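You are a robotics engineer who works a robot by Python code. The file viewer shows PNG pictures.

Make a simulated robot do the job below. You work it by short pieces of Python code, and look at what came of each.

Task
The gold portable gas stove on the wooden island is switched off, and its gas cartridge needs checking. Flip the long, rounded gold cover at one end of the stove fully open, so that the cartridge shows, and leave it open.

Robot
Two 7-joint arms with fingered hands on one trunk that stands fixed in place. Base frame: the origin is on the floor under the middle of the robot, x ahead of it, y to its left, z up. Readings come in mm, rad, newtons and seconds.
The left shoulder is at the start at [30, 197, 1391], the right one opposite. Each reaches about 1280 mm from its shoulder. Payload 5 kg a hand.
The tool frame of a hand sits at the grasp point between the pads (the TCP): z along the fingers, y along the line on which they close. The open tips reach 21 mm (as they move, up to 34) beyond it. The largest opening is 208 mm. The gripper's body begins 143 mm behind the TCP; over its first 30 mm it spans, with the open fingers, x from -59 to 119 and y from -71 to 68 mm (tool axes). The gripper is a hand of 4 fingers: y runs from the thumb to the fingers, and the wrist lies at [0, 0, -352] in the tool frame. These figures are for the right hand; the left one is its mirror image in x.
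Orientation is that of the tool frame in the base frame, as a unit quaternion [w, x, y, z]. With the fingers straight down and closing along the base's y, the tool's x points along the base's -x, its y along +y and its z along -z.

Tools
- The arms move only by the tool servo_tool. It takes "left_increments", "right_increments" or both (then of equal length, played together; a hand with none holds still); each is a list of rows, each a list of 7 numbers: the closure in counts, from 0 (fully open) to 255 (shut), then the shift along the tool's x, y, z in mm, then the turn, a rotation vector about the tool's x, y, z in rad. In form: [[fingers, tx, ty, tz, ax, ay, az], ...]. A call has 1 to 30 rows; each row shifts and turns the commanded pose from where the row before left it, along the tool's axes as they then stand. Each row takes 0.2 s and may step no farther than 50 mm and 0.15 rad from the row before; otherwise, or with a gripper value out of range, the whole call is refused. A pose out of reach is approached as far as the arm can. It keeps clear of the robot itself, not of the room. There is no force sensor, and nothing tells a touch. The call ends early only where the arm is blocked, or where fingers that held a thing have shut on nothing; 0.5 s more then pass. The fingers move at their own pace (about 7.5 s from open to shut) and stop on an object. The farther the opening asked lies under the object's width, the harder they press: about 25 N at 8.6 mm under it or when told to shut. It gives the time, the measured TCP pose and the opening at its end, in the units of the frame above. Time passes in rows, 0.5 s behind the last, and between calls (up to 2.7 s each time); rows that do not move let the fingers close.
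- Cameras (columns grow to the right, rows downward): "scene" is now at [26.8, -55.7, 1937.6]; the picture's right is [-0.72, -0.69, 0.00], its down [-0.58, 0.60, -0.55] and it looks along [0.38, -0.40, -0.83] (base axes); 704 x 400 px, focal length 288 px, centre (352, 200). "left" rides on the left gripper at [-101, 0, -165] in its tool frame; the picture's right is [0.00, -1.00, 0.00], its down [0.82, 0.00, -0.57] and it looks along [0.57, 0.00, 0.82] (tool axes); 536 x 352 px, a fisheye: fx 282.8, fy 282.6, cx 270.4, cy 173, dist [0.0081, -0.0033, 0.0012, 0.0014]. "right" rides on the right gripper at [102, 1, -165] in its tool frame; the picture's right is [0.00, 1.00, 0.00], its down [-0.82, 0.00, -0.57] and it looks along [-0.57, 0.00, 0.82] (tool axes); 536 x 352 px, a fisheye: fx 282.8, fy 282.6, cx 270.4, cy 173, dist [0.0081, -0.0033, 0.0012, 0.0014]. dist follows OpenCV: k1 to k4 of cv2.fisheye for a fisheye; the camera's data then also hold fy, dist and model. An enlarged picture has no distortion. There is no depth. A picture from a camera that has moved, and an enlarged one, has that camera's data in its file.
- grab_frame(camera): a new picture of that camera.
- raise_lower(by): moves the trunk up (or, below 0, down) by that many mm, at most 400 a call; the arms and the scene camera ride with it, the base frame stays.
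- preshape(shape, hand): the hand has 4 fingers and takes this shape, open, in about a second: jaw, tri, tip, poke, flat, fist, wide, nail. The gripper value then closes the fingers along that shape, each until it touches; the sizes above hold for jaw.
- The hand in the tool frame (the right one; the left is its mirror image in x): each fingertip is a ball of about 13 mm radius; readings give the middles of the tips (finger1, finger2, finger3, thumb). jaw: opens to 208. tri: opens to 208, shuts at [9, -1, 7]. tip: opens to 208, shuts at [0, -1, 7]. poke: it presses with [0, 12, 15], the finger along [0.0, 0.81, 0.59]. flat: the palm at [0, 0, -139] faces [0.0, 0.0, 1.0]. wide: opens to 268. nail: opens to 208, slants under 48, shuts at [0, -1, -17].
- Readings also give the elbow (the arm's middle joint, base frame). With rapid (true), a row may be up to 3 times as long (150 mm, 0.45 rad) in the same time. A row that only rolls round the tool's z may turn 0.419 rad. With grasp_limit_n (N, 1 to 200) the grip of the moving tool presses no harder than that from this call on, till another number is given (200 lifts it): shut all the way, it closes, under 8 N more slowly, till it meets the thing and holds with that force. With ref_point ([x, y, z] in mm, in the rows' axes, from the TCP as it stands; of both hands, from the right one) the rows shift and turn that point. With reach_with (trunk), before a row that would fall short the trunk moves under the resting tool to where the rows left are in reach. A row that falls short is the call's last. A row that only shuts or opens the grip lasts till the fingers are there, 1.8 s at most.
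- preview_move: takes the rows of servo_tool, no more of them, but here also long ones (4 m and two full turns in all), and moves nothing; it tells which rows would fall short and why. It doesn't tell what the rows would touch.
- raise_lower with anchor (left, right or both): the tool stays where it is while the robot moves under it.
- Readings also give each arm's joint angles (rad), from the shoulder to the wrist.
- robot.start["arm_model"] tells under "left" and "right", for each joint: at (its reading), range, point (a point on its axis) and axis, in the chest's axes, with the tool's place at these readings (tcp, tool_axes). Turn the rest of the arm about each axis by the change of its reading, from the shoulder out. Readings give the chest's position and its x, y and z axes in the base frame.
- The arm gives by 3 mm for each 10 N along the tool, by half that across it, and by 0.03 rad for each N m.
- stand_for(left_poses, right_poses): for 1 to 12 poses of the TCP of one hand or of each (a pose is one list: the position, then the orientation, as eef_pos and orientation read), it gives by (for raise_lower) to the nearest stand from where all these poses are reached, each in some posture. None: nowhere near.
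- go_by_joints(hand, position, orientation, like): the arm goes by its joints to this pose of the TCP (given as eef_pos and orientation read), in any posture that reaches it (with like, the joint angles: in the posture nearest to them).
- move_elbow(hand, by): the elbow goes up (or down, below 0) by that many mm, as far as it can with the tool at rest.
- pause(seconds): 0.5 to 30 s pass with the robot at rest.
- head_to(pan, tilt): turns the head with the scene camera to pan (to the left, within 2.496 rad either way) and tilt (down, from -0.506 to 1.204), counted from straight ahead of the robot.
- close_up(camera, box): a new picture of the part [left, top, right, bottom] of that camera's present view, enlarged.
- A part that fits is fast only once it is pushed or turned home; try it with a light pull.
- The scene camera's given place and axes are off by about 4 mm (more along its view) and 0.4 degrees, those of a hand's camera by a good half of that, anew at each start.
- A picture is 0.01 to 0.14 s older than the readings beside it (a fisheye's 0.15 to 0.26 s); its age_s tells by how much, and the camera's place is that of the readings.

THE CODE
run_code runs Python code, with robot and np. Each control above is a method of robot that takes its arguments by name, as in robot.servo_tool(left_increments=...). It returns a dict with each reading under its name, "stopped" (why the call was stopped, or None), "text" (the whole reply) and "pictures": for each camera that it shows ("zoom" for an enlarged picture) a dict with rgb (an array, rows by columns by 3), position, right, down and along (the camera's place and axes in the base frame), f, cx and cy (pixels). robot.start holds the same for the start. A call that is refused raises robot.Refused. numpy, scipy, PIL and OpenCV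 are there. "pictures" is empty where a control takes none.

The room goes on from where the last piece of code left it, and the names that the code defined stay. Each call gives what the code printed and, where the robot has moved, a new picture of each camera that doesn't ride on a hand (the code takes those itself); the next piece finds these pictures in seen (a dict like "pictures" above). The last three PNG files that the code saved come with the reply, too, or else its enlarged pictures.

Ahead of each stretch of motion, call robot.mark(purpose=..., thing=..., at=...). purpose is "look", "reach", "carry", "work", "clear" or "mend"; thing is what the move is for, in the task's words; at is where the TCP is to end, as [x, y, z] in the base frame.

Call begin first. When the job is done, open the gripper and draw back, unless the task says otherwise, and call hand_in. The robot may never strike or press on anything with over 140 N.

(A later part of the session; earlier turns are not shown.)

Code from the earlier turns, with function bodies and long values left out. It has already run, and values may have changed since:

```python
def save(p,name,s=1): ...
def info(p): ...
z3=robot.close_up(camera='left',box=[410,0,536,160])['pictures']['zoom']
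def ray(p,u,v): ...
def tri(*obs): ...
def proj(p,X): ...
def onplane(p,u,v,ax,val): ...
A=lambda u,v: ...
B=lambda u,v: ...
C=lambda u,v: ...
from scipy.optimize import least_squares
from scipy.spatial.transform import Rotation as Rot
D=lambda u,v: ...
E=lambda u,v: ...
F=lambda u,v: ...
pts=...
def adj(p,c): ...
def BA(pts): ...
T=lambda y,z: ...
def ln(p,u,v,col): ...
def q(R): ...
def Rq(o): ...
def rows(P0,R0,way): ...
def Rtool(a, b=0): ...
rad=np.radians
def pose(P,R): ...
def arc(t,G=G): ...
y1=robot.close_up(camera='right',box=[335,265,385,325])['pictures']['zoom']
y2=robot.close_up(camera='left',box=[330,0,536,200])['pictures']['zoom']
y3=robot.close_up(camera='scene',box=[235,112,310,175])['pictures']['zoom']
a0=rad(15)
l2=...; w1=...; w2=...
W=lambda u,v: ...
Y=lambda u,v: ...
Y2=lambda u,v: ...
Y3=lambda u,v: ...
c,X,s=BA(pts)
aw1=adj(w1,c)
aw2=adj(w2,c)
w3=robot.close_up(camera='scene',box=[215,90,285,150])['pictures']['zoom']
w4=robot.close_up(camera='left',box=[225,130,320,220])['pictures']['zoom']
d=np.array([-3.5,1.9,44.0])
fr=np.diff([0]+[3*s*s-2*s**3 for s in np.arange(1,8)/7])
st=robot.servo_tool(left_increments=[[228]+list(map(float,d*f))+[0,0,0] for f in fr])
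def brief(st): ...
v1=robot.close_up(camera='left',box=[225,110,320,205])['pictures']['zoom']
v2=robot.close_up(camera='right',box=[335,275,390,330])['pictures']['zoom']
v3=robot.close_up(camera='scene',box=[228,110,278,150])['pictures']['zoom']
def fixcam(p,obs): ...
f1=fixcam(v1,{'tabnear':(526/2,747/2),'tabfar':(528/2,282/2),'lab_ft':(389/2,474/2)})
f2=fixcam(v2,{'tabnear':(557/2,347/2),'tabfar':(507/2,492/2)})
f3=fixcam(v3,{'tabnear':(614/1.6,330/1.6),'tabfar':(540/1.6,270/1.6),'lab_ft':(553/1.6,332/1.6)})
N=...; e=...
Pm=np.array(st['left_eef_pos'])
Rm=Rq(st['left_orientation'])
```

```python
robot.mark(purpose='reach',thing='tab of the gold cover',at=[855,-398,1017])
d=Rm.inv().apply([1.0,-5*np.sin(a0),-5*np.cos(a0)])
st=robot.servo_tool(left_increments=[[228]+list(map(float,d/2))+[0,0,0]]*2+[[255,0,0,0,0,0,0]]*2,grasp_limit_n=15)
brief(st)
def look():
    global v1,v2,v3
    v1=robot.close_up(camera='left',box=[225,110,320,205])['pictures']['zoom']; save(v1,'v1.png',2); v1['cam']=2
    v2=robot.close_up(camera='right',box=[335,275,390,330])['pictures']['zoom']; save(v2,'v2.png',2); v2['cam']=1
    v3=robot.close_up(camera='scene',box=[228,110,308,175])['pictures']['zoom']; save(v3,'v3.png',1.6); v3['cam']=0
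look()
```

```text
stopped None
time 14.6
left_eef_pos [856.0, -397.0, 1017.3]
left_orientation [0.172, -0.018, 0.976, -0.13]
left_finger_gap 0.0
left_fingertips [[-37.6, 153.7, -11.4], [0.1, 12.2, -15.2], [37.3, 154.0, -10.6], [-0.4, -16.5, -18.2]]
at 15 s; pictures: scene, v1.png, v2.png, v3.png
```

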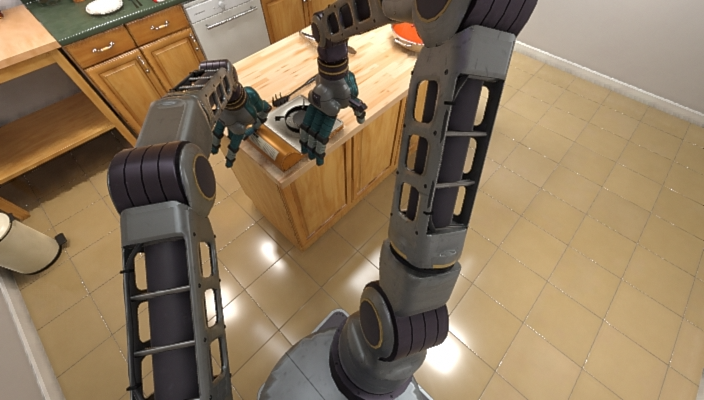

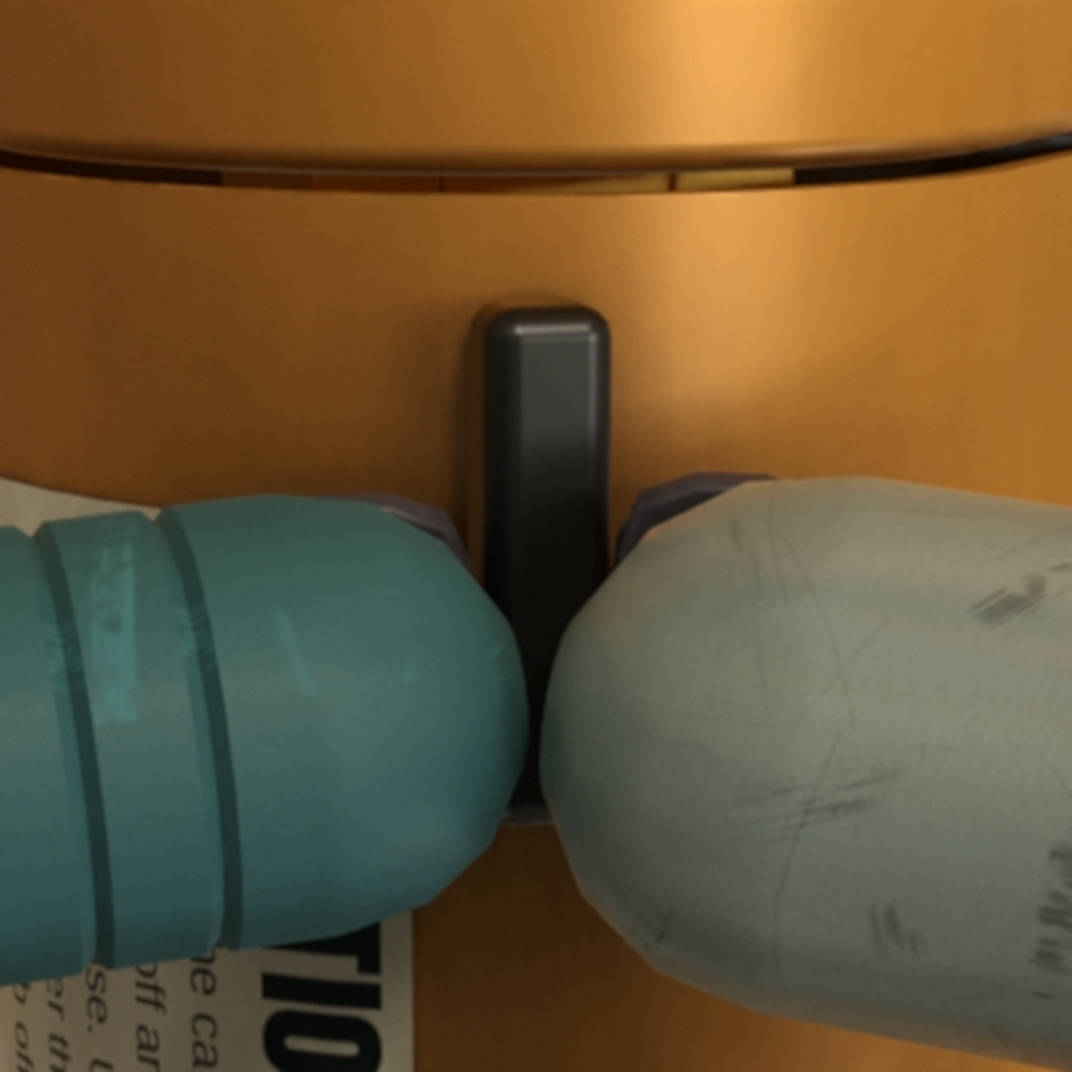

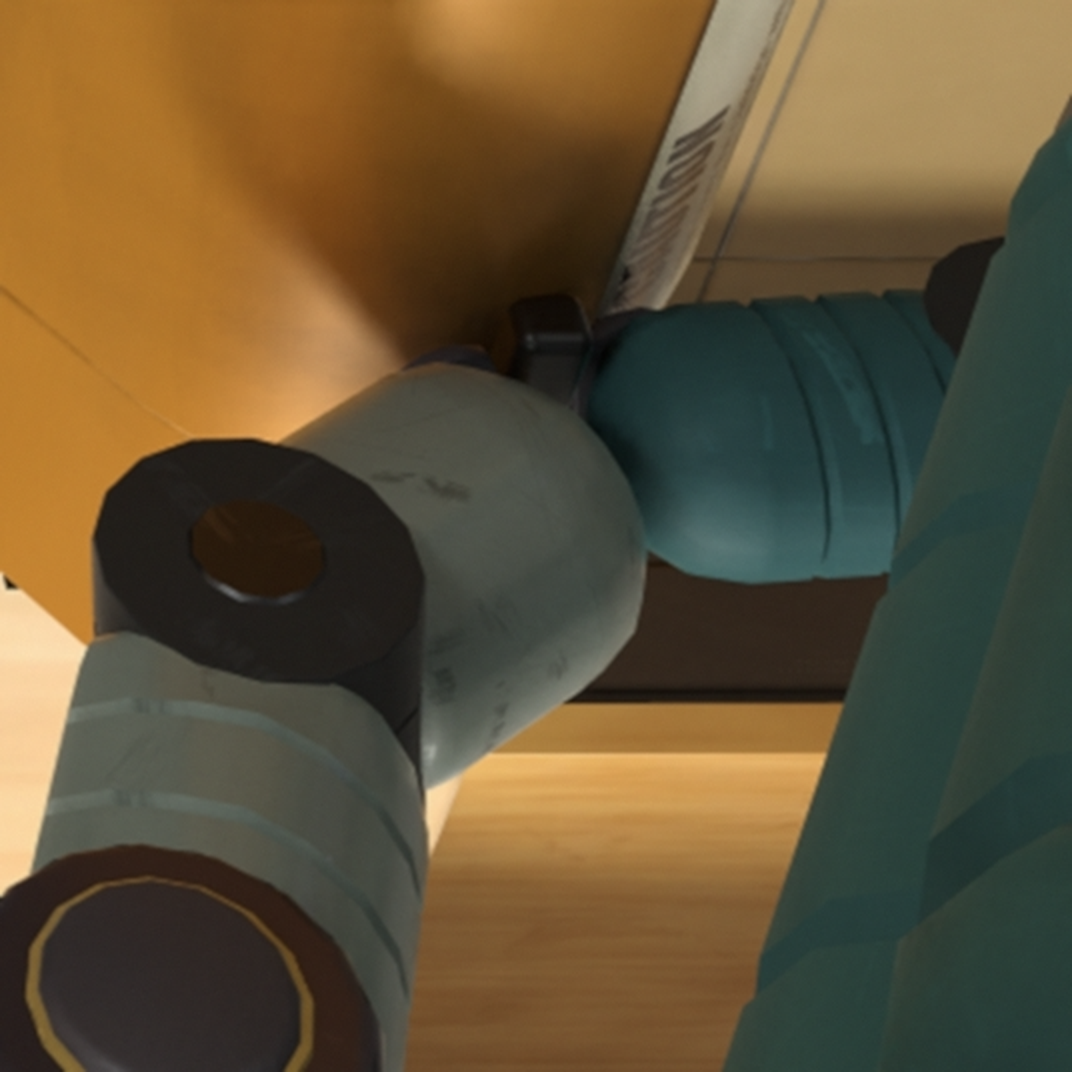

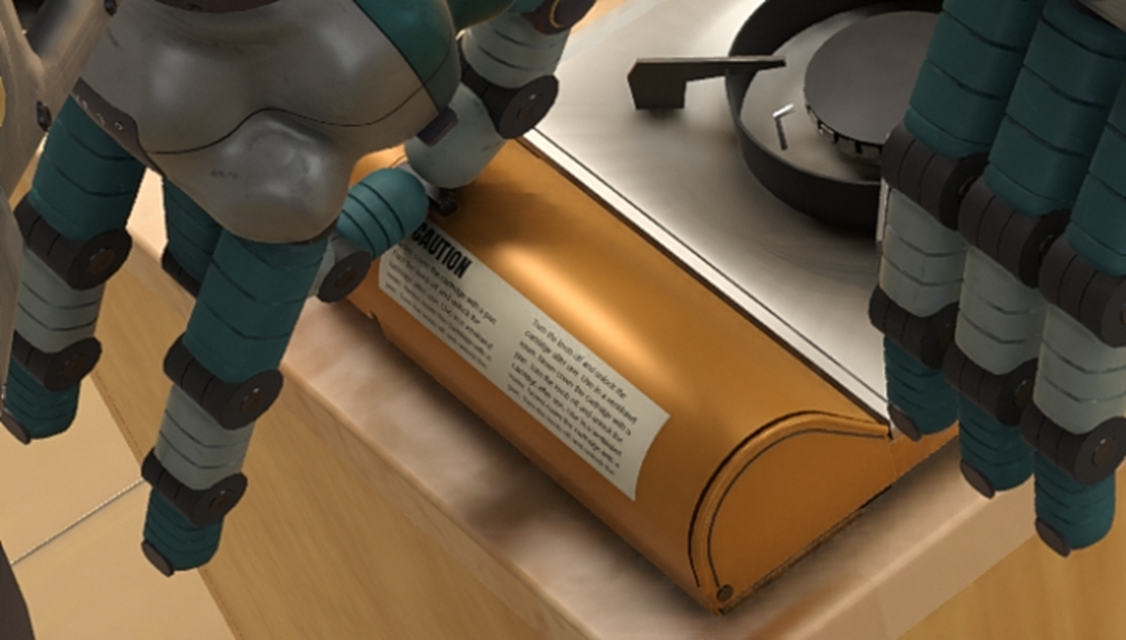

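```python
Pg=np.array(st['left_eef_pos']); Rg=Rq(st['left_orientation'])
Hh=Pg+np.array([0,24.8,-60.0])
def arcpose(t,lag=0,dn=0):
    Rx=Rot.from_rotvec([-rad(t),0,0])
    return Hh+Rx.apply(Pg-Hh-dn*np.array([0,np.sin(a0),np.cos(a0)])), Rot.from_rotvec([-rad(t-lag),0,0])*Rg
robot.mark(purpose='work',thing='gold cover',at=[float(v) for v in arcpose(105)[0]])
way=[(255,*arcpose(t)) for t in (1,3,6,9.5,13,16.5,19,20)]
st=robot.servo_tool(left_increments=rows(Pg,Rg,way)); _,Pc,Rc=way[-1]
brief(st); print(Pc); g1=v1
look()
```

```text
stopped None
time 16.7
left_eef_pos [857.1, -376.1, 1022.3]
left_orientation [0.167, -0.049, 0.939, -0.297]
left_finger_gap 0.0
left_fingertips [[-37.4, 125.5, 6.4], [0.1, 12.2, -15.2], [37.0, 125.0, 6.0], [-0.5, -16.9, -18.5]]
[ 856.    -374.983 1022.164]
at 17 s; pictures: scene, v1.png, v2.png, v3.png
```

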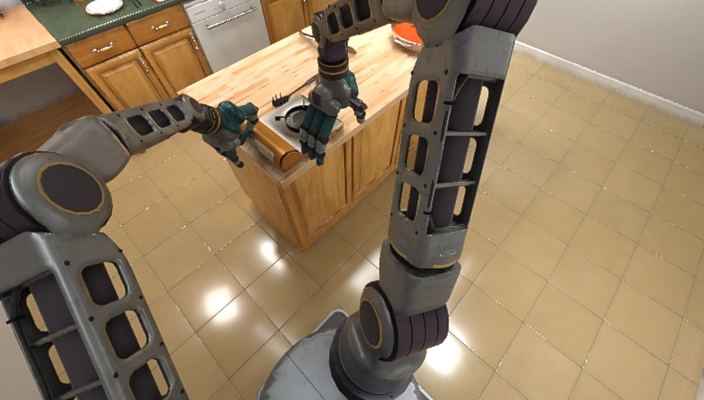

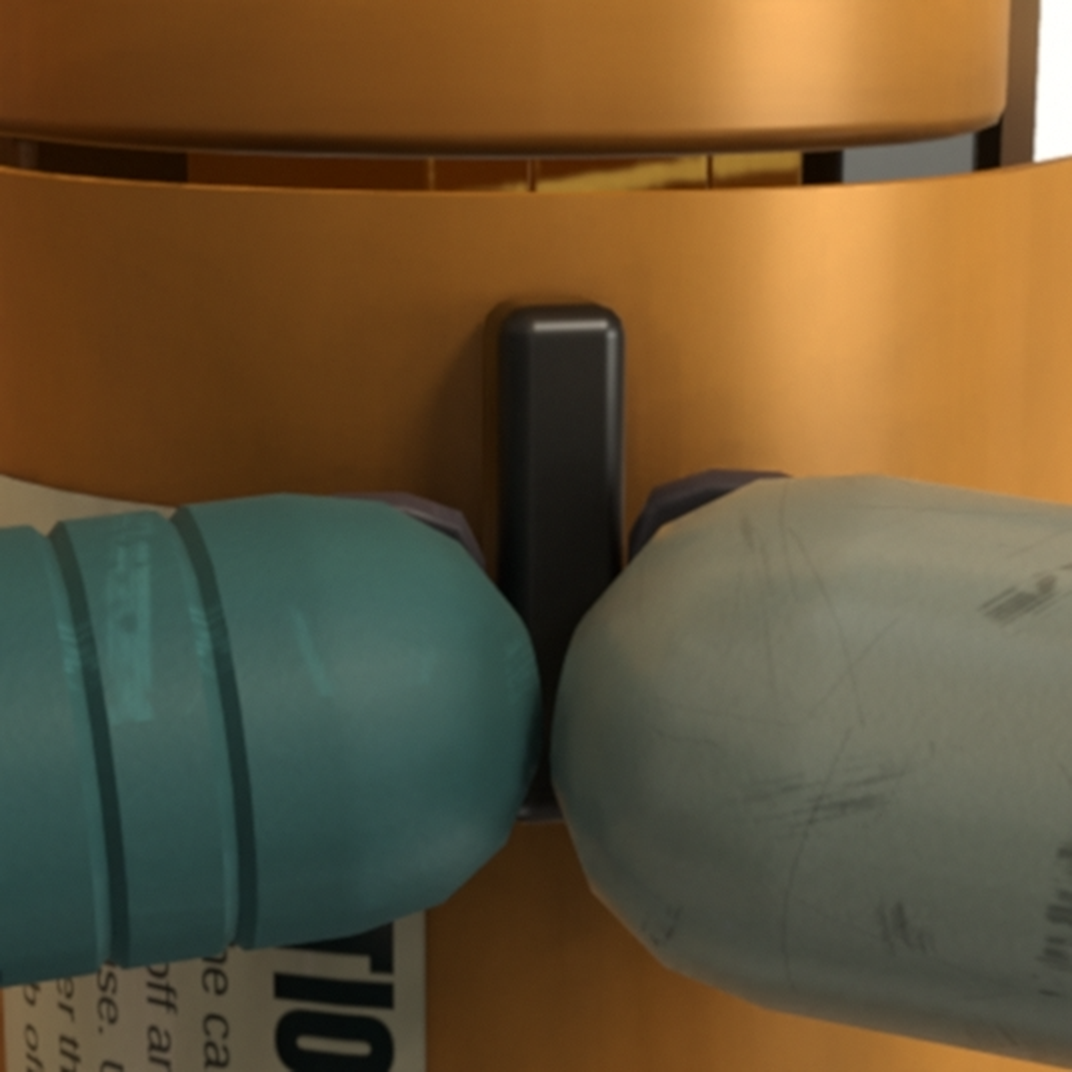

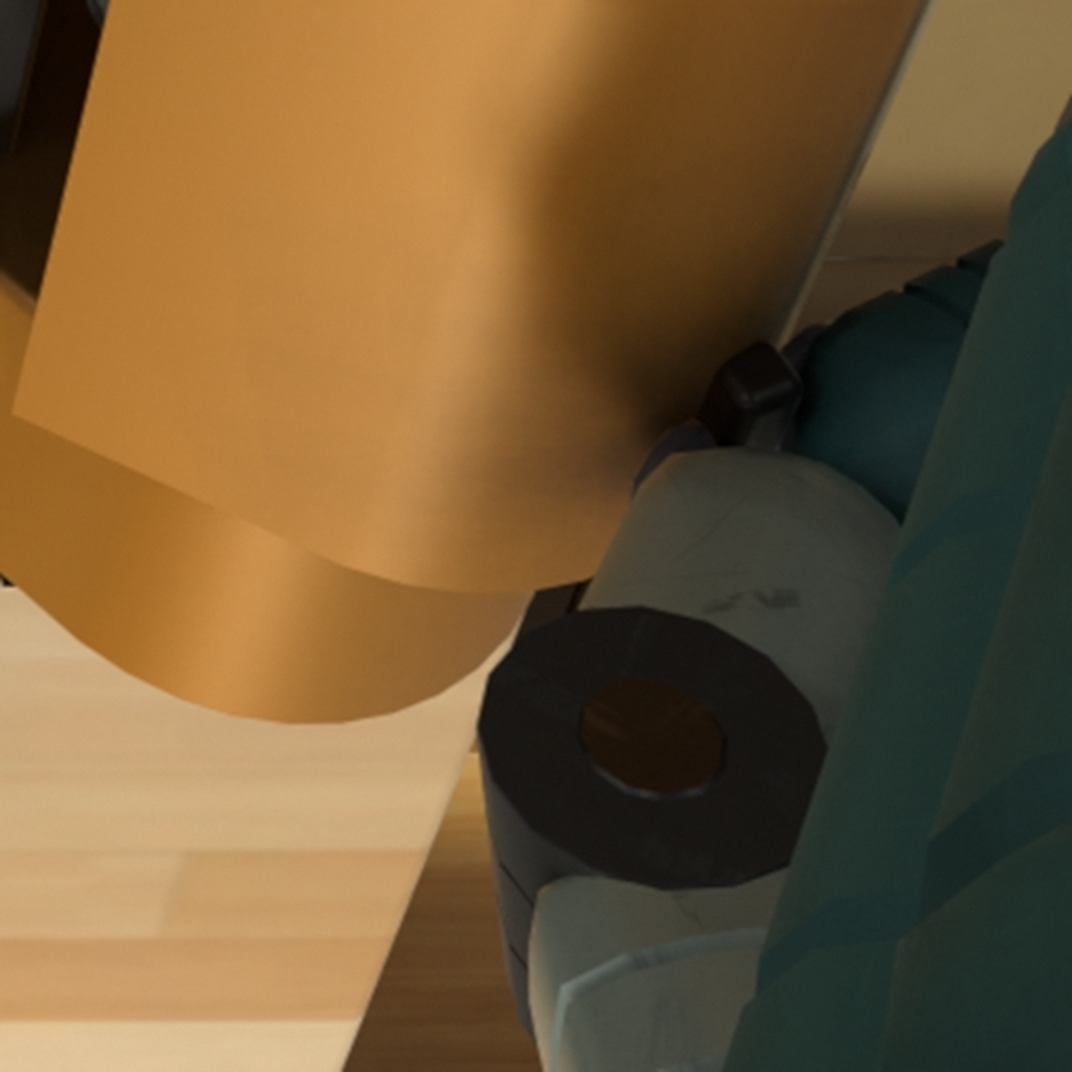

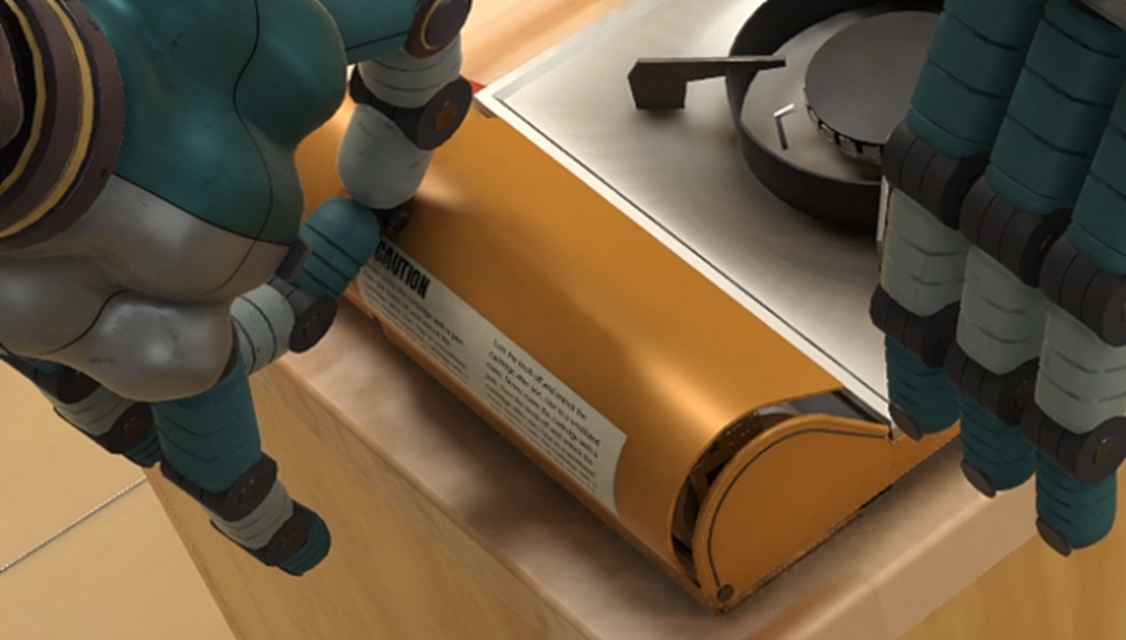

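```python
r_=robot.grab_frame(camera='left'); print(r_['text'], list(r_)); l3=r_['pictures']['left']; save(l3,'l3.png',2)
print(robot.preview_move(left_increments=[[255,0,0,0,0,0,0]])['text'])
Pm=np.array(st['left_eef_pos']);Rm=Rq(st['left_orientation'])
print(Pm+Rm.apply(st['left_fingertips']))
import time; time.sleep(2)
print(robot.preview_move(left_increments=[[255,0,0,0,0,0,0]])['text'])
l4=robot.grab_frame(camera='left')['pictures']['left']; save(l4,'l4.png',2)
```

```text
taken ['stopped', 'text', 'taken', 'pictures']
every row is in reach
left fingertips at the last pose, as now bent (base frame): [[893.0, -270.0, 954.0], [851.0, -358.0, 1025.0], [823.0, -284.0, 934.0], [849.0, -380.0, 1044.0]]
[[ 895.328 -269.652  955.987]
 [ 851.885 -357.902 1026.94 ]
 [ 825.294 -284.069  935.417]
 [ 851.109 -379.829 1046.348]]
every row is in reach
left fingertips at the last pose, as now bent (base frame): [[893.0, -270.0, 954.0], [851.0, -358.0, 1025.0], [823.0, -284.0, 934.0], [849.0, -380.0, 1044.0]]
at 17 s; pictures: scene, l3.png, l4.png
```

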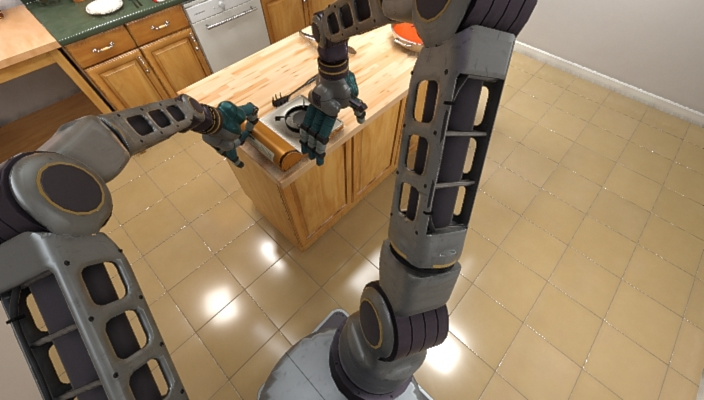

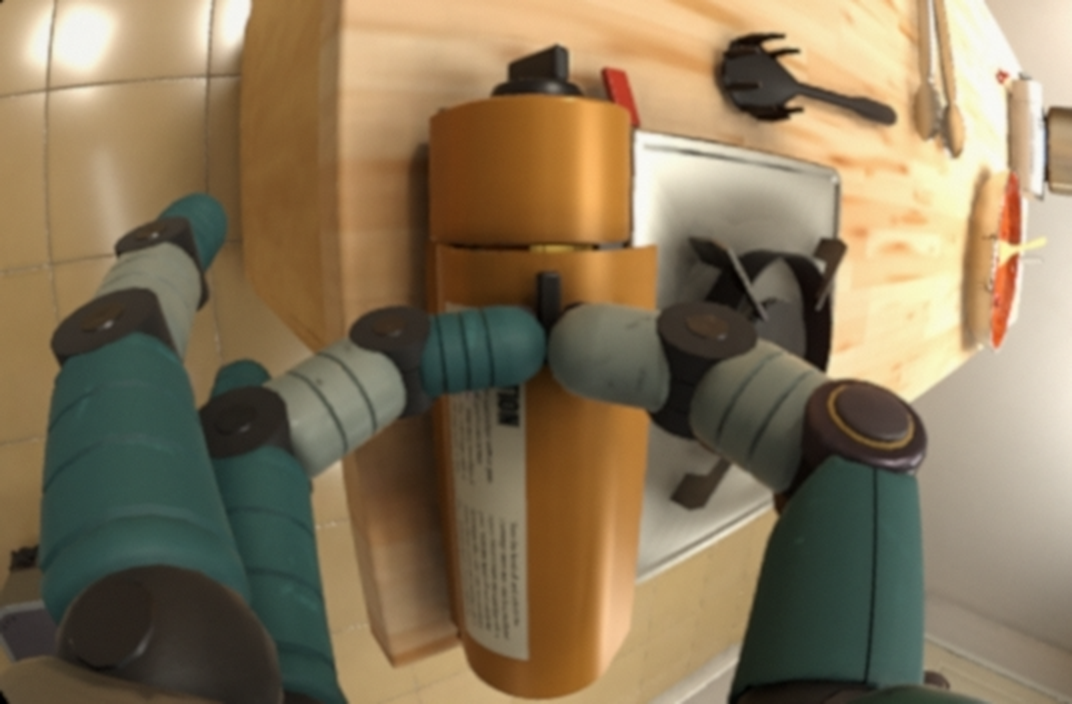

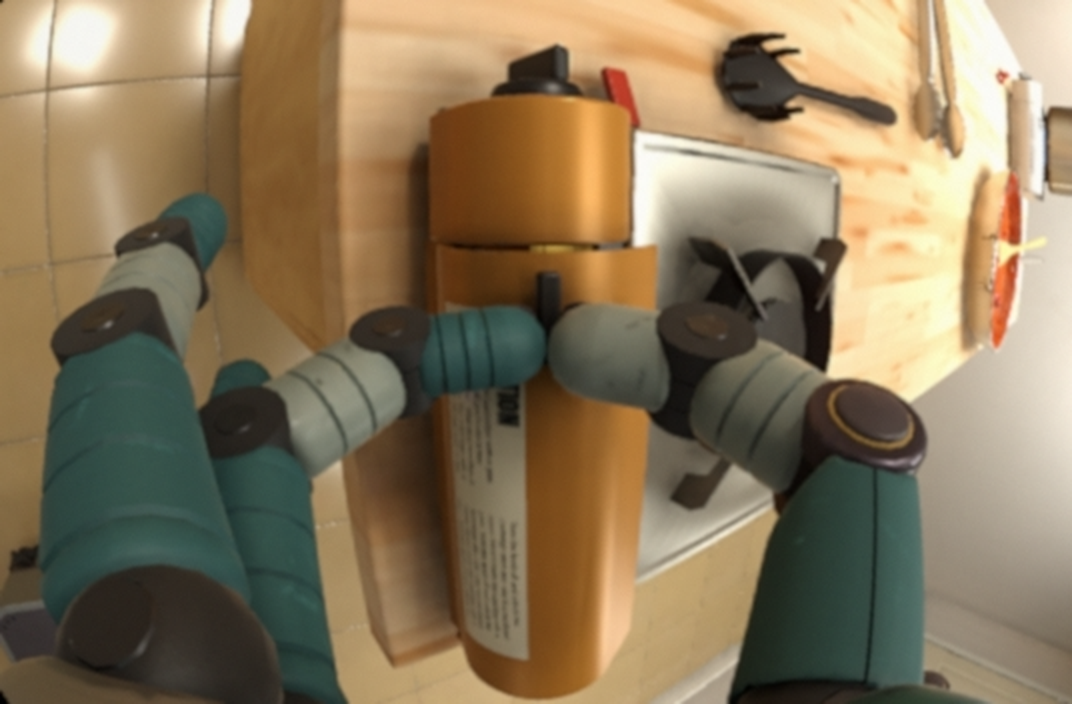

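```python
piv=np.array([0,-5.0,0.5])  # thumb nail tip in the tool frame
def arcpose(t,lag=0,dn=0):
    Rx=Rot.from_rotvec([-rad(t),0,0]); R=Rot.from_rotvec([-rad(t-lag),0,0])*Rg
    Np=Hh+Rx.apply(Pg+Rg.apply(piv)-Hh-dn*np.array([0,np.sin(a0),np.cos(a0)]))
    return Np-R.apply(piv),R
way=[(255,*arcpose(t,lag=(t-20)/30*12,dn=(t-20)/30*0.3)) for t in (22,26,31,36,41,45,48.5,50)]
rw=rows(Pc,Rc,way); pv=robot.preview_move(left_increments=rw); print(pv['text'])
if 'every row' in pv['text']:
    st=robot.servo_tool(left_increments=rw); _,Pc,Rc=way[-1]
    brief(st); print(Pc)
def look():
    global v1,v2,v3
    v1=robot.close_up(camera='left',box=[225,110,320,205])['pictures']['zoom']; save(v1,'v1.png',2); v1['cam']=2
    v2=robot.grab_frame(camera='left')['pictures']['left']; save(v2,'v2.png',2); v2['cam']=2
    v3=robot.close_up(camera='scene',box=[205,105,335,255])['pictures']['zoom']; save(v3,'v3.png',2); v3['cam']=0
look()
```

```text
every row is in reach
left fingertips at the last pose, as now bent (base frame): [[893.0, -262.0, 918.0], [850.0, -324.0, 1013.0], [823.0, -283.0, 902.0], [849.0, -339.0, 1037.0]]
stopped None
time 18.6
left_eef_pos [855.1, -342.5, 1015.7]
left_orientation [0.159, -0.079, 0.881, -0.439]
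left_finger_gap 0.0
left_fingertips [[-36.7, 124.1, 6.5], [-0.2, 11.1, -15.1], [37.1, 124.4, 5.5], [-0.5, -16.0, -18.9]]
[ 856.    -341.604 1015.36 ]
at 19 s; pictures: scene, v1.png, v2.png, v3.png
```

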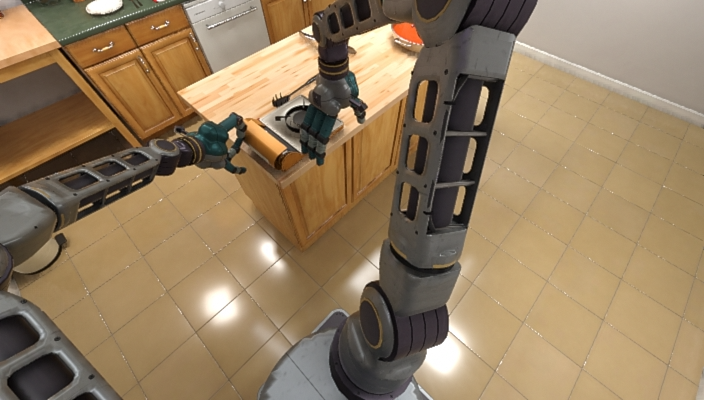

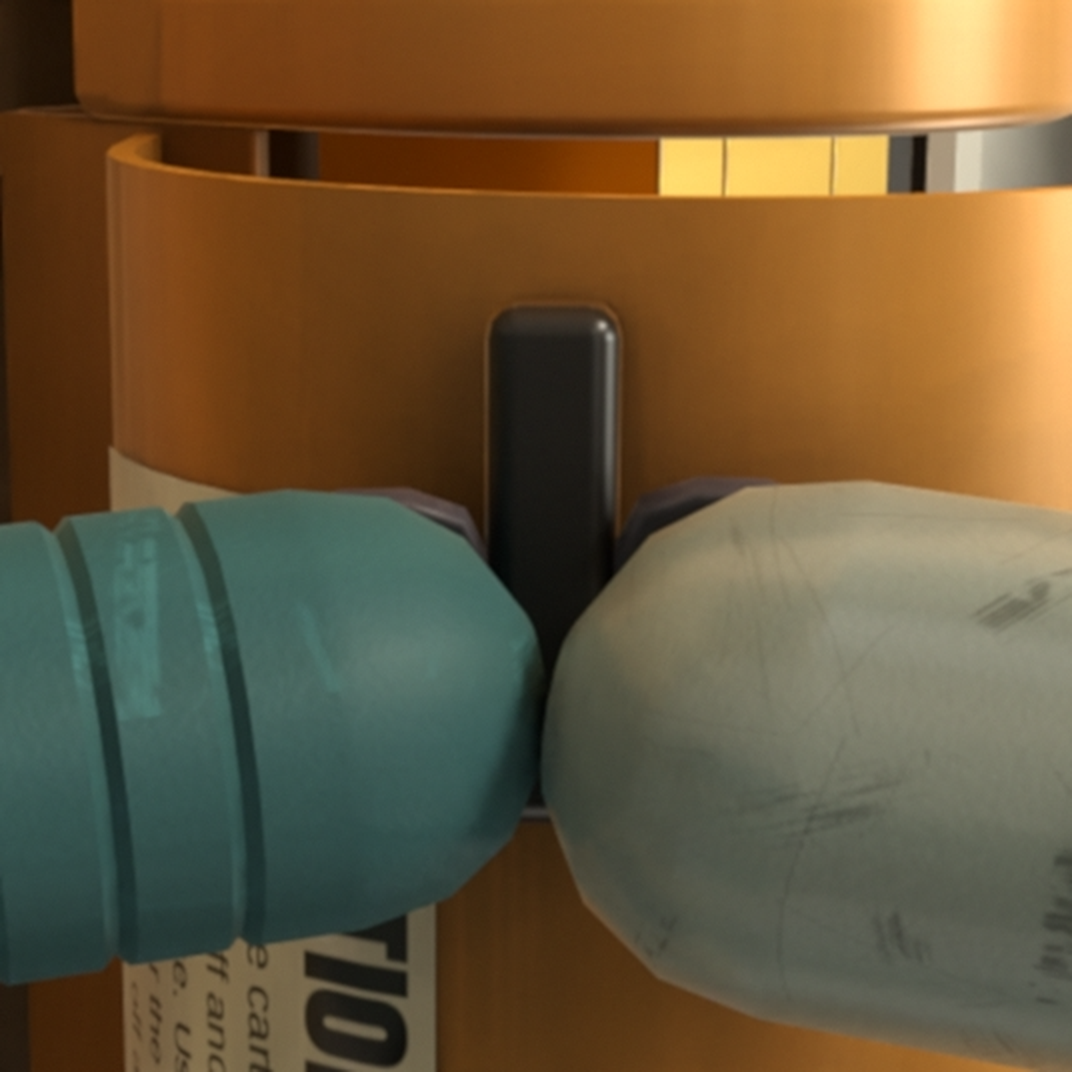

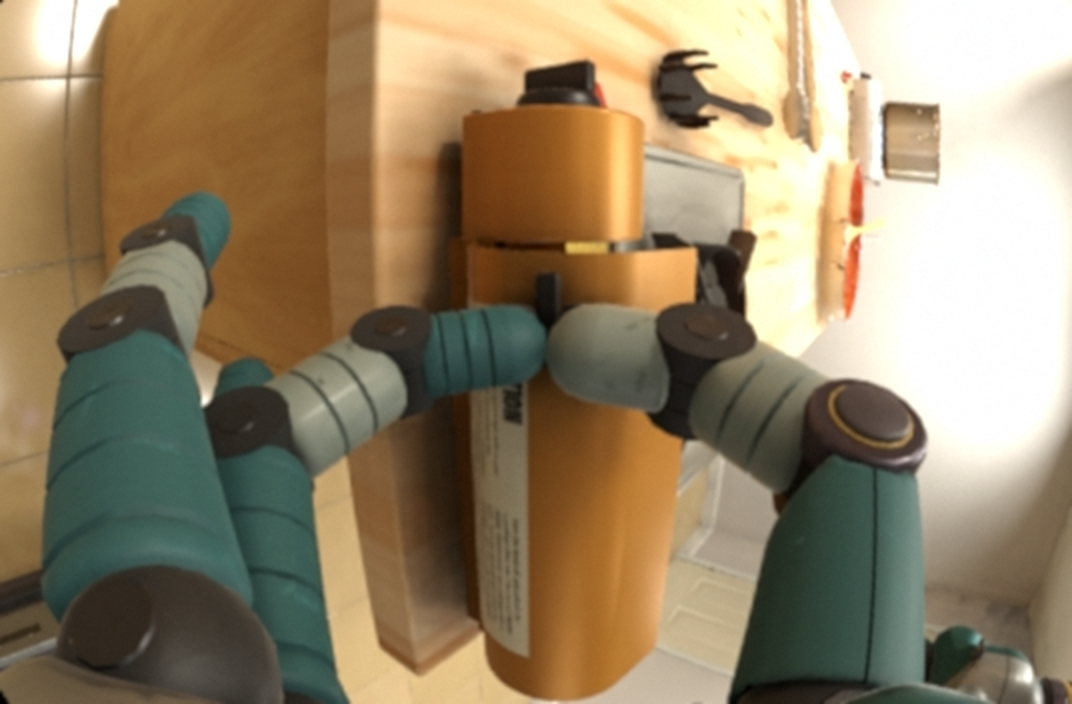

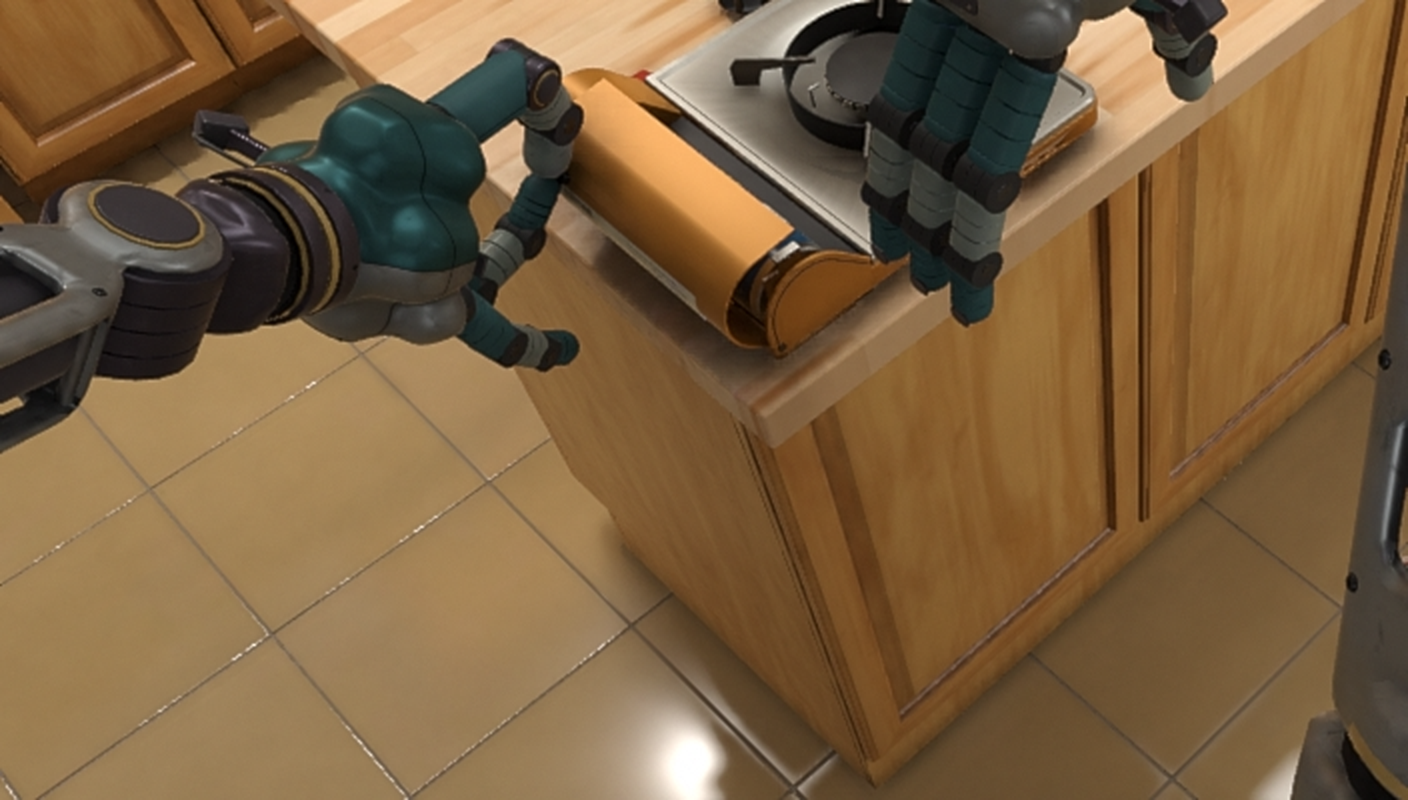

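```python
av2=adj(v2,c); av3=adj(v3,c); ay2=adj(y2,c)
print('floor edge',onplane(ay2,105/2,200/2,2,0),onplane(av2,103/2,120/2,2,0),onplane(av3,750/2,665/2,2,0),onplane(av3,875/2,787/2,2,0))
print('slab',onplane(av2,327/2,150/2,1,-331),onplane(av2,375/2,150/2,1,-331),onplane(ay2,600/2,360/2,1,-331),onplane(ay2,690/2,360/2,1,-331))
# vertical joint line of the side panel, in plan
Aa=[];bb=[]
for p,u,v in ((ay2,500/2,561/2),(ay2,200/2,478/2),(av3,741/2,440/2),(av3,845/2,725/2),(adj(z3,c),90/2,591/2)):
    o,d=ray(p,u,v); n=np.array([-d[1],d[0]]);n/=np.linalg.norm(n);Aa.append(n);bb.append(n@o[:2])
print(np.linalg.lstsq(np.array(Aa),np.array(bb),rcond=None)[0])
for t,lag in ((60,14),(70,16),(80,18),(90,20),(100,22),(110,25),(120,30)):
    P,R=arcpose(t,lag); print(t,P.round(0),(P+R.apply(st['left_fingertips']))[[1,2]].round(0).tolist(), (P+R.apply([0,45,-22])).round(0))
```

```text
floor edge [1035.3 -371.5    0. ] [1092.6 -370.8    0. ] [1021.8 -371.5   -0. ] [ 775.4 -371.3    0. ]
slab [ 919.1 -331.   897.1] [ 915.2 -331.   935.3] [ 858. -331.  902.] [ 857.4 -331.   937. ]
[ 781.057 -367.363]
60 [ 856. -332. 1009.] [[851.0, -314.0, 1006.0], [824.0, -287.0, 892.0]] [ 849. -292.  980.]
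70 [ 856. -323. 1002.] [[851.0, -306.0, 996.0], [824.0, -295.0, 879.0]] [ 849. -288.  967.]
80 [ 856. -316.  992.] [[851.0, -299.0, 985.0], [824.0, -305.0, 867.0]] [ 849. -286.  953.]
90 [ 856. -310.  982.] [[851.0, -295.0, 972.0], [824.0, -317.0, 856.0]] [ 849. -286.  939.]
100 [ 856. -307.  971.] [[851.0, -293.0, 959.0], [824.0, -331.0, 847.0]] [ 849. -289.  925.]
110 [ 856. -305.  959.] [[851.0, -293.0, 946.0], [824.0, -345.0, 840.0]] [ 849. -293.  911.]
120 [ 856. -305.  948.] [[851.0, -295.0, 933.0], [824.0, -355.0, 832.0]] [ 849. -297.  899.]
at 19 s; pictures: none, as the robot has not moved
```

```python
lagf=lambda t:float(np.interp(t,[50,90,100,110,120],[12,20,22,25,31]))
def swing(ts):
    global st,Pc,Rc
    way=[(255,*arcpose(t,lag=lagf(t),dn=0.3)) for t in ts]
    rw=rows(Pc,Rc,way); pv=robot.preview_move(left_increments=rw); print(pv['text'])
    if 'every row' in pv['text']:
        st=robot.servo_tool(left_increments=rw); _,Pc,Rc=way[-1]
        brief(st); print(Pc,np.array(q(Rc)))
def look():
    global v1,v2,v3
    v1=robot.close_up(camera='left',box=[225,110,320,205])['pictures']['zoom']; save(v1,'v1.png',2); v1['cam']=2
    v2=robot.close_up(camera='right',box=[290,165,440,335])['pictures']['zoom']; save(v2,'v2.png',2); v2['cam']=1
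    v3=robot.close_up(camera='scene',box=[215,112,315,180])['pictures']['zoom']; save(v3,'v3.png',2); v3['cam']=0
swing((52,56,61,66,71,76,81,85,88,89))
look()
```

```text
every row is in reach
left fingertips at the last pose, as now bent (base frame): [[893.0, -293.0, 859.0], [850.0, -297.0, 972.0], [824.0, -319.0, 856.0], [848.0, -296.0, 999.0]]
stopped None
time 21.0
left_eef_pos [855.6, -313.0, 985.7]
left_orientation [0.131, -0.115, 0.728, -0.663]
left_finger_gap 0.0
left_fingertips [[-36.7, 124.1, 6.5], [-0.1, 10.3, -15.0], [37.1, 124.4, 5.5], [-0.4, -18.1, -17.7]]
[ 856.    -311.206  983.252] [ 0.131 -0.113  0.73  -0.661]
at 21 s; pictures: scene, v1.png, v2.png, v3.png
```

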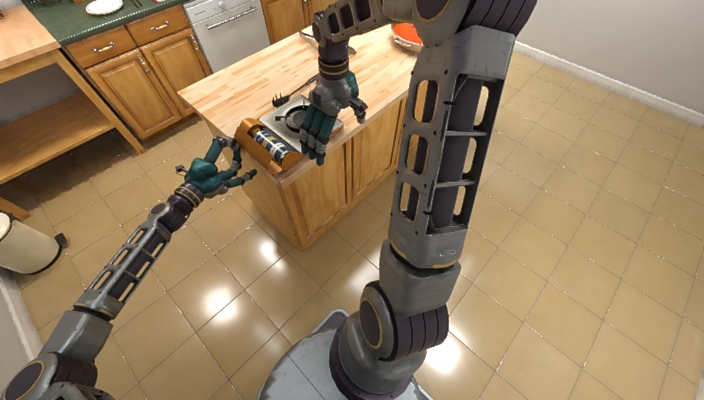

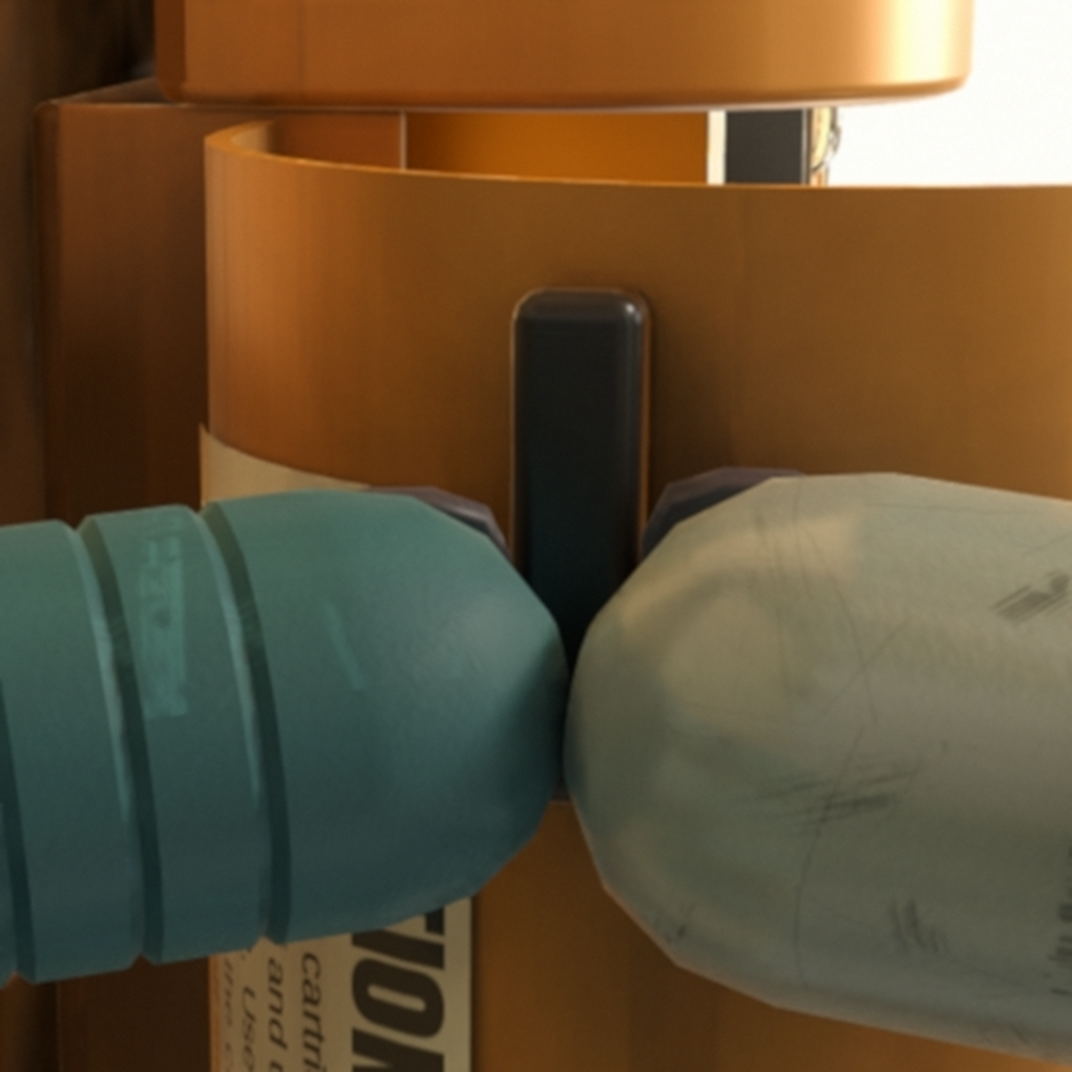

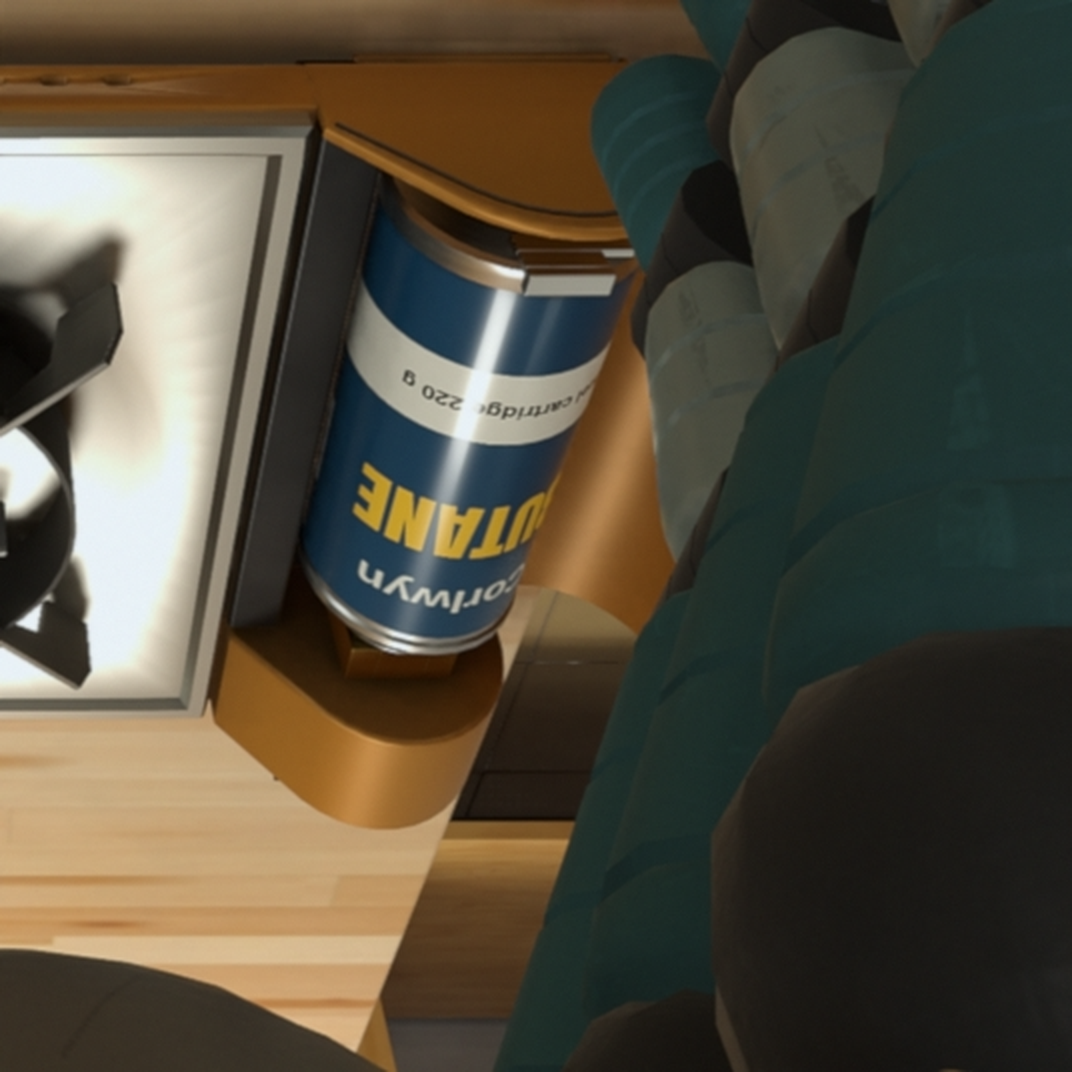

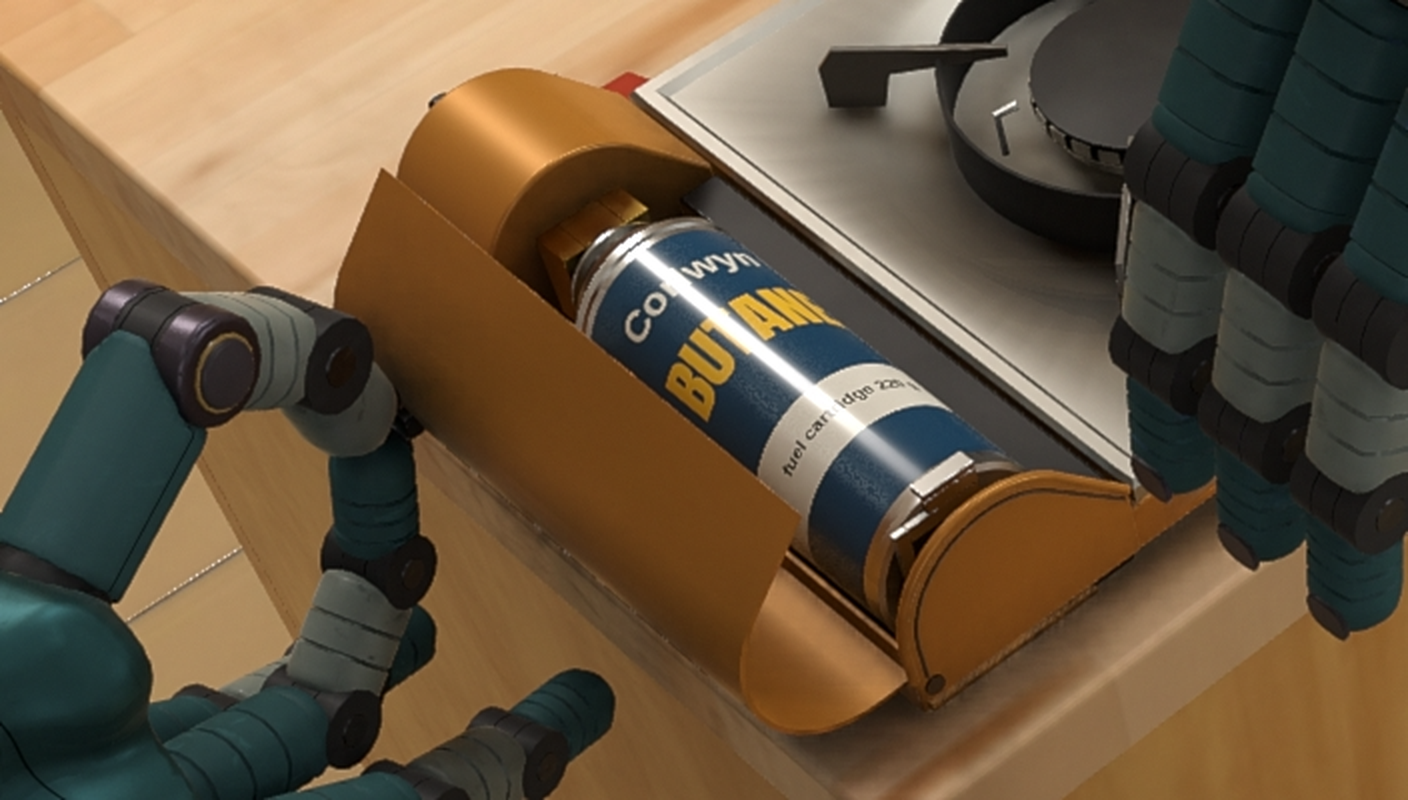

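```python
def ang(p,uv_pin,uv_edge):
    p=adj(p,c); Pp=onplane(p,uv_pin[0]/2,uv_pin[1]/2,0,662.9); Pe=onplane(p,uv_edge[0]/2,uv_edge[1]/2,0,667.5)
    d=Pe-Pp; return Pp,Pe,np.hypot(d[1],d[2]),np.degrees(np.arctan2(d[1],d[2]))+74
print(ang(v3,(935,684),(800,516)))
old3=v3; old1=v1
swing((90.5,92,93))
look()
```

```text
(array([ 662.9, -371.5,  959.4]), array([ 667.5, -348.7, 1052.5]), np.float64(95.85118674278375), np.float64(87.76078511179124))
every row is in reach
left fingertips at the last pose, as now bent (base frame): [[893.0, -298.0, 854.0], [850.0, -296.0, 968.0], [824.0, -324.0, 852.0], [849.0, -295.0, 996.0]]
stopped None
time 22.1
left_eef_pos [854.5, -311.9, 984.4]
left_orientation [0.129, -0.121, 0.708, -0.684]
left_finger_gap 0.0
left_fingertips [[-36.7, 124.1, 6.5], [-0.7, 5.8, -17.7], [37.1, 124.4, 5.5], [-0.4, -19.5, -15.6]]
[ 856.    -309.475  978.943] [ 0.128 -0.116  0.711 -0.682]
at 22 s; pictures: scene, v1.png, v2.png, v3.png
```

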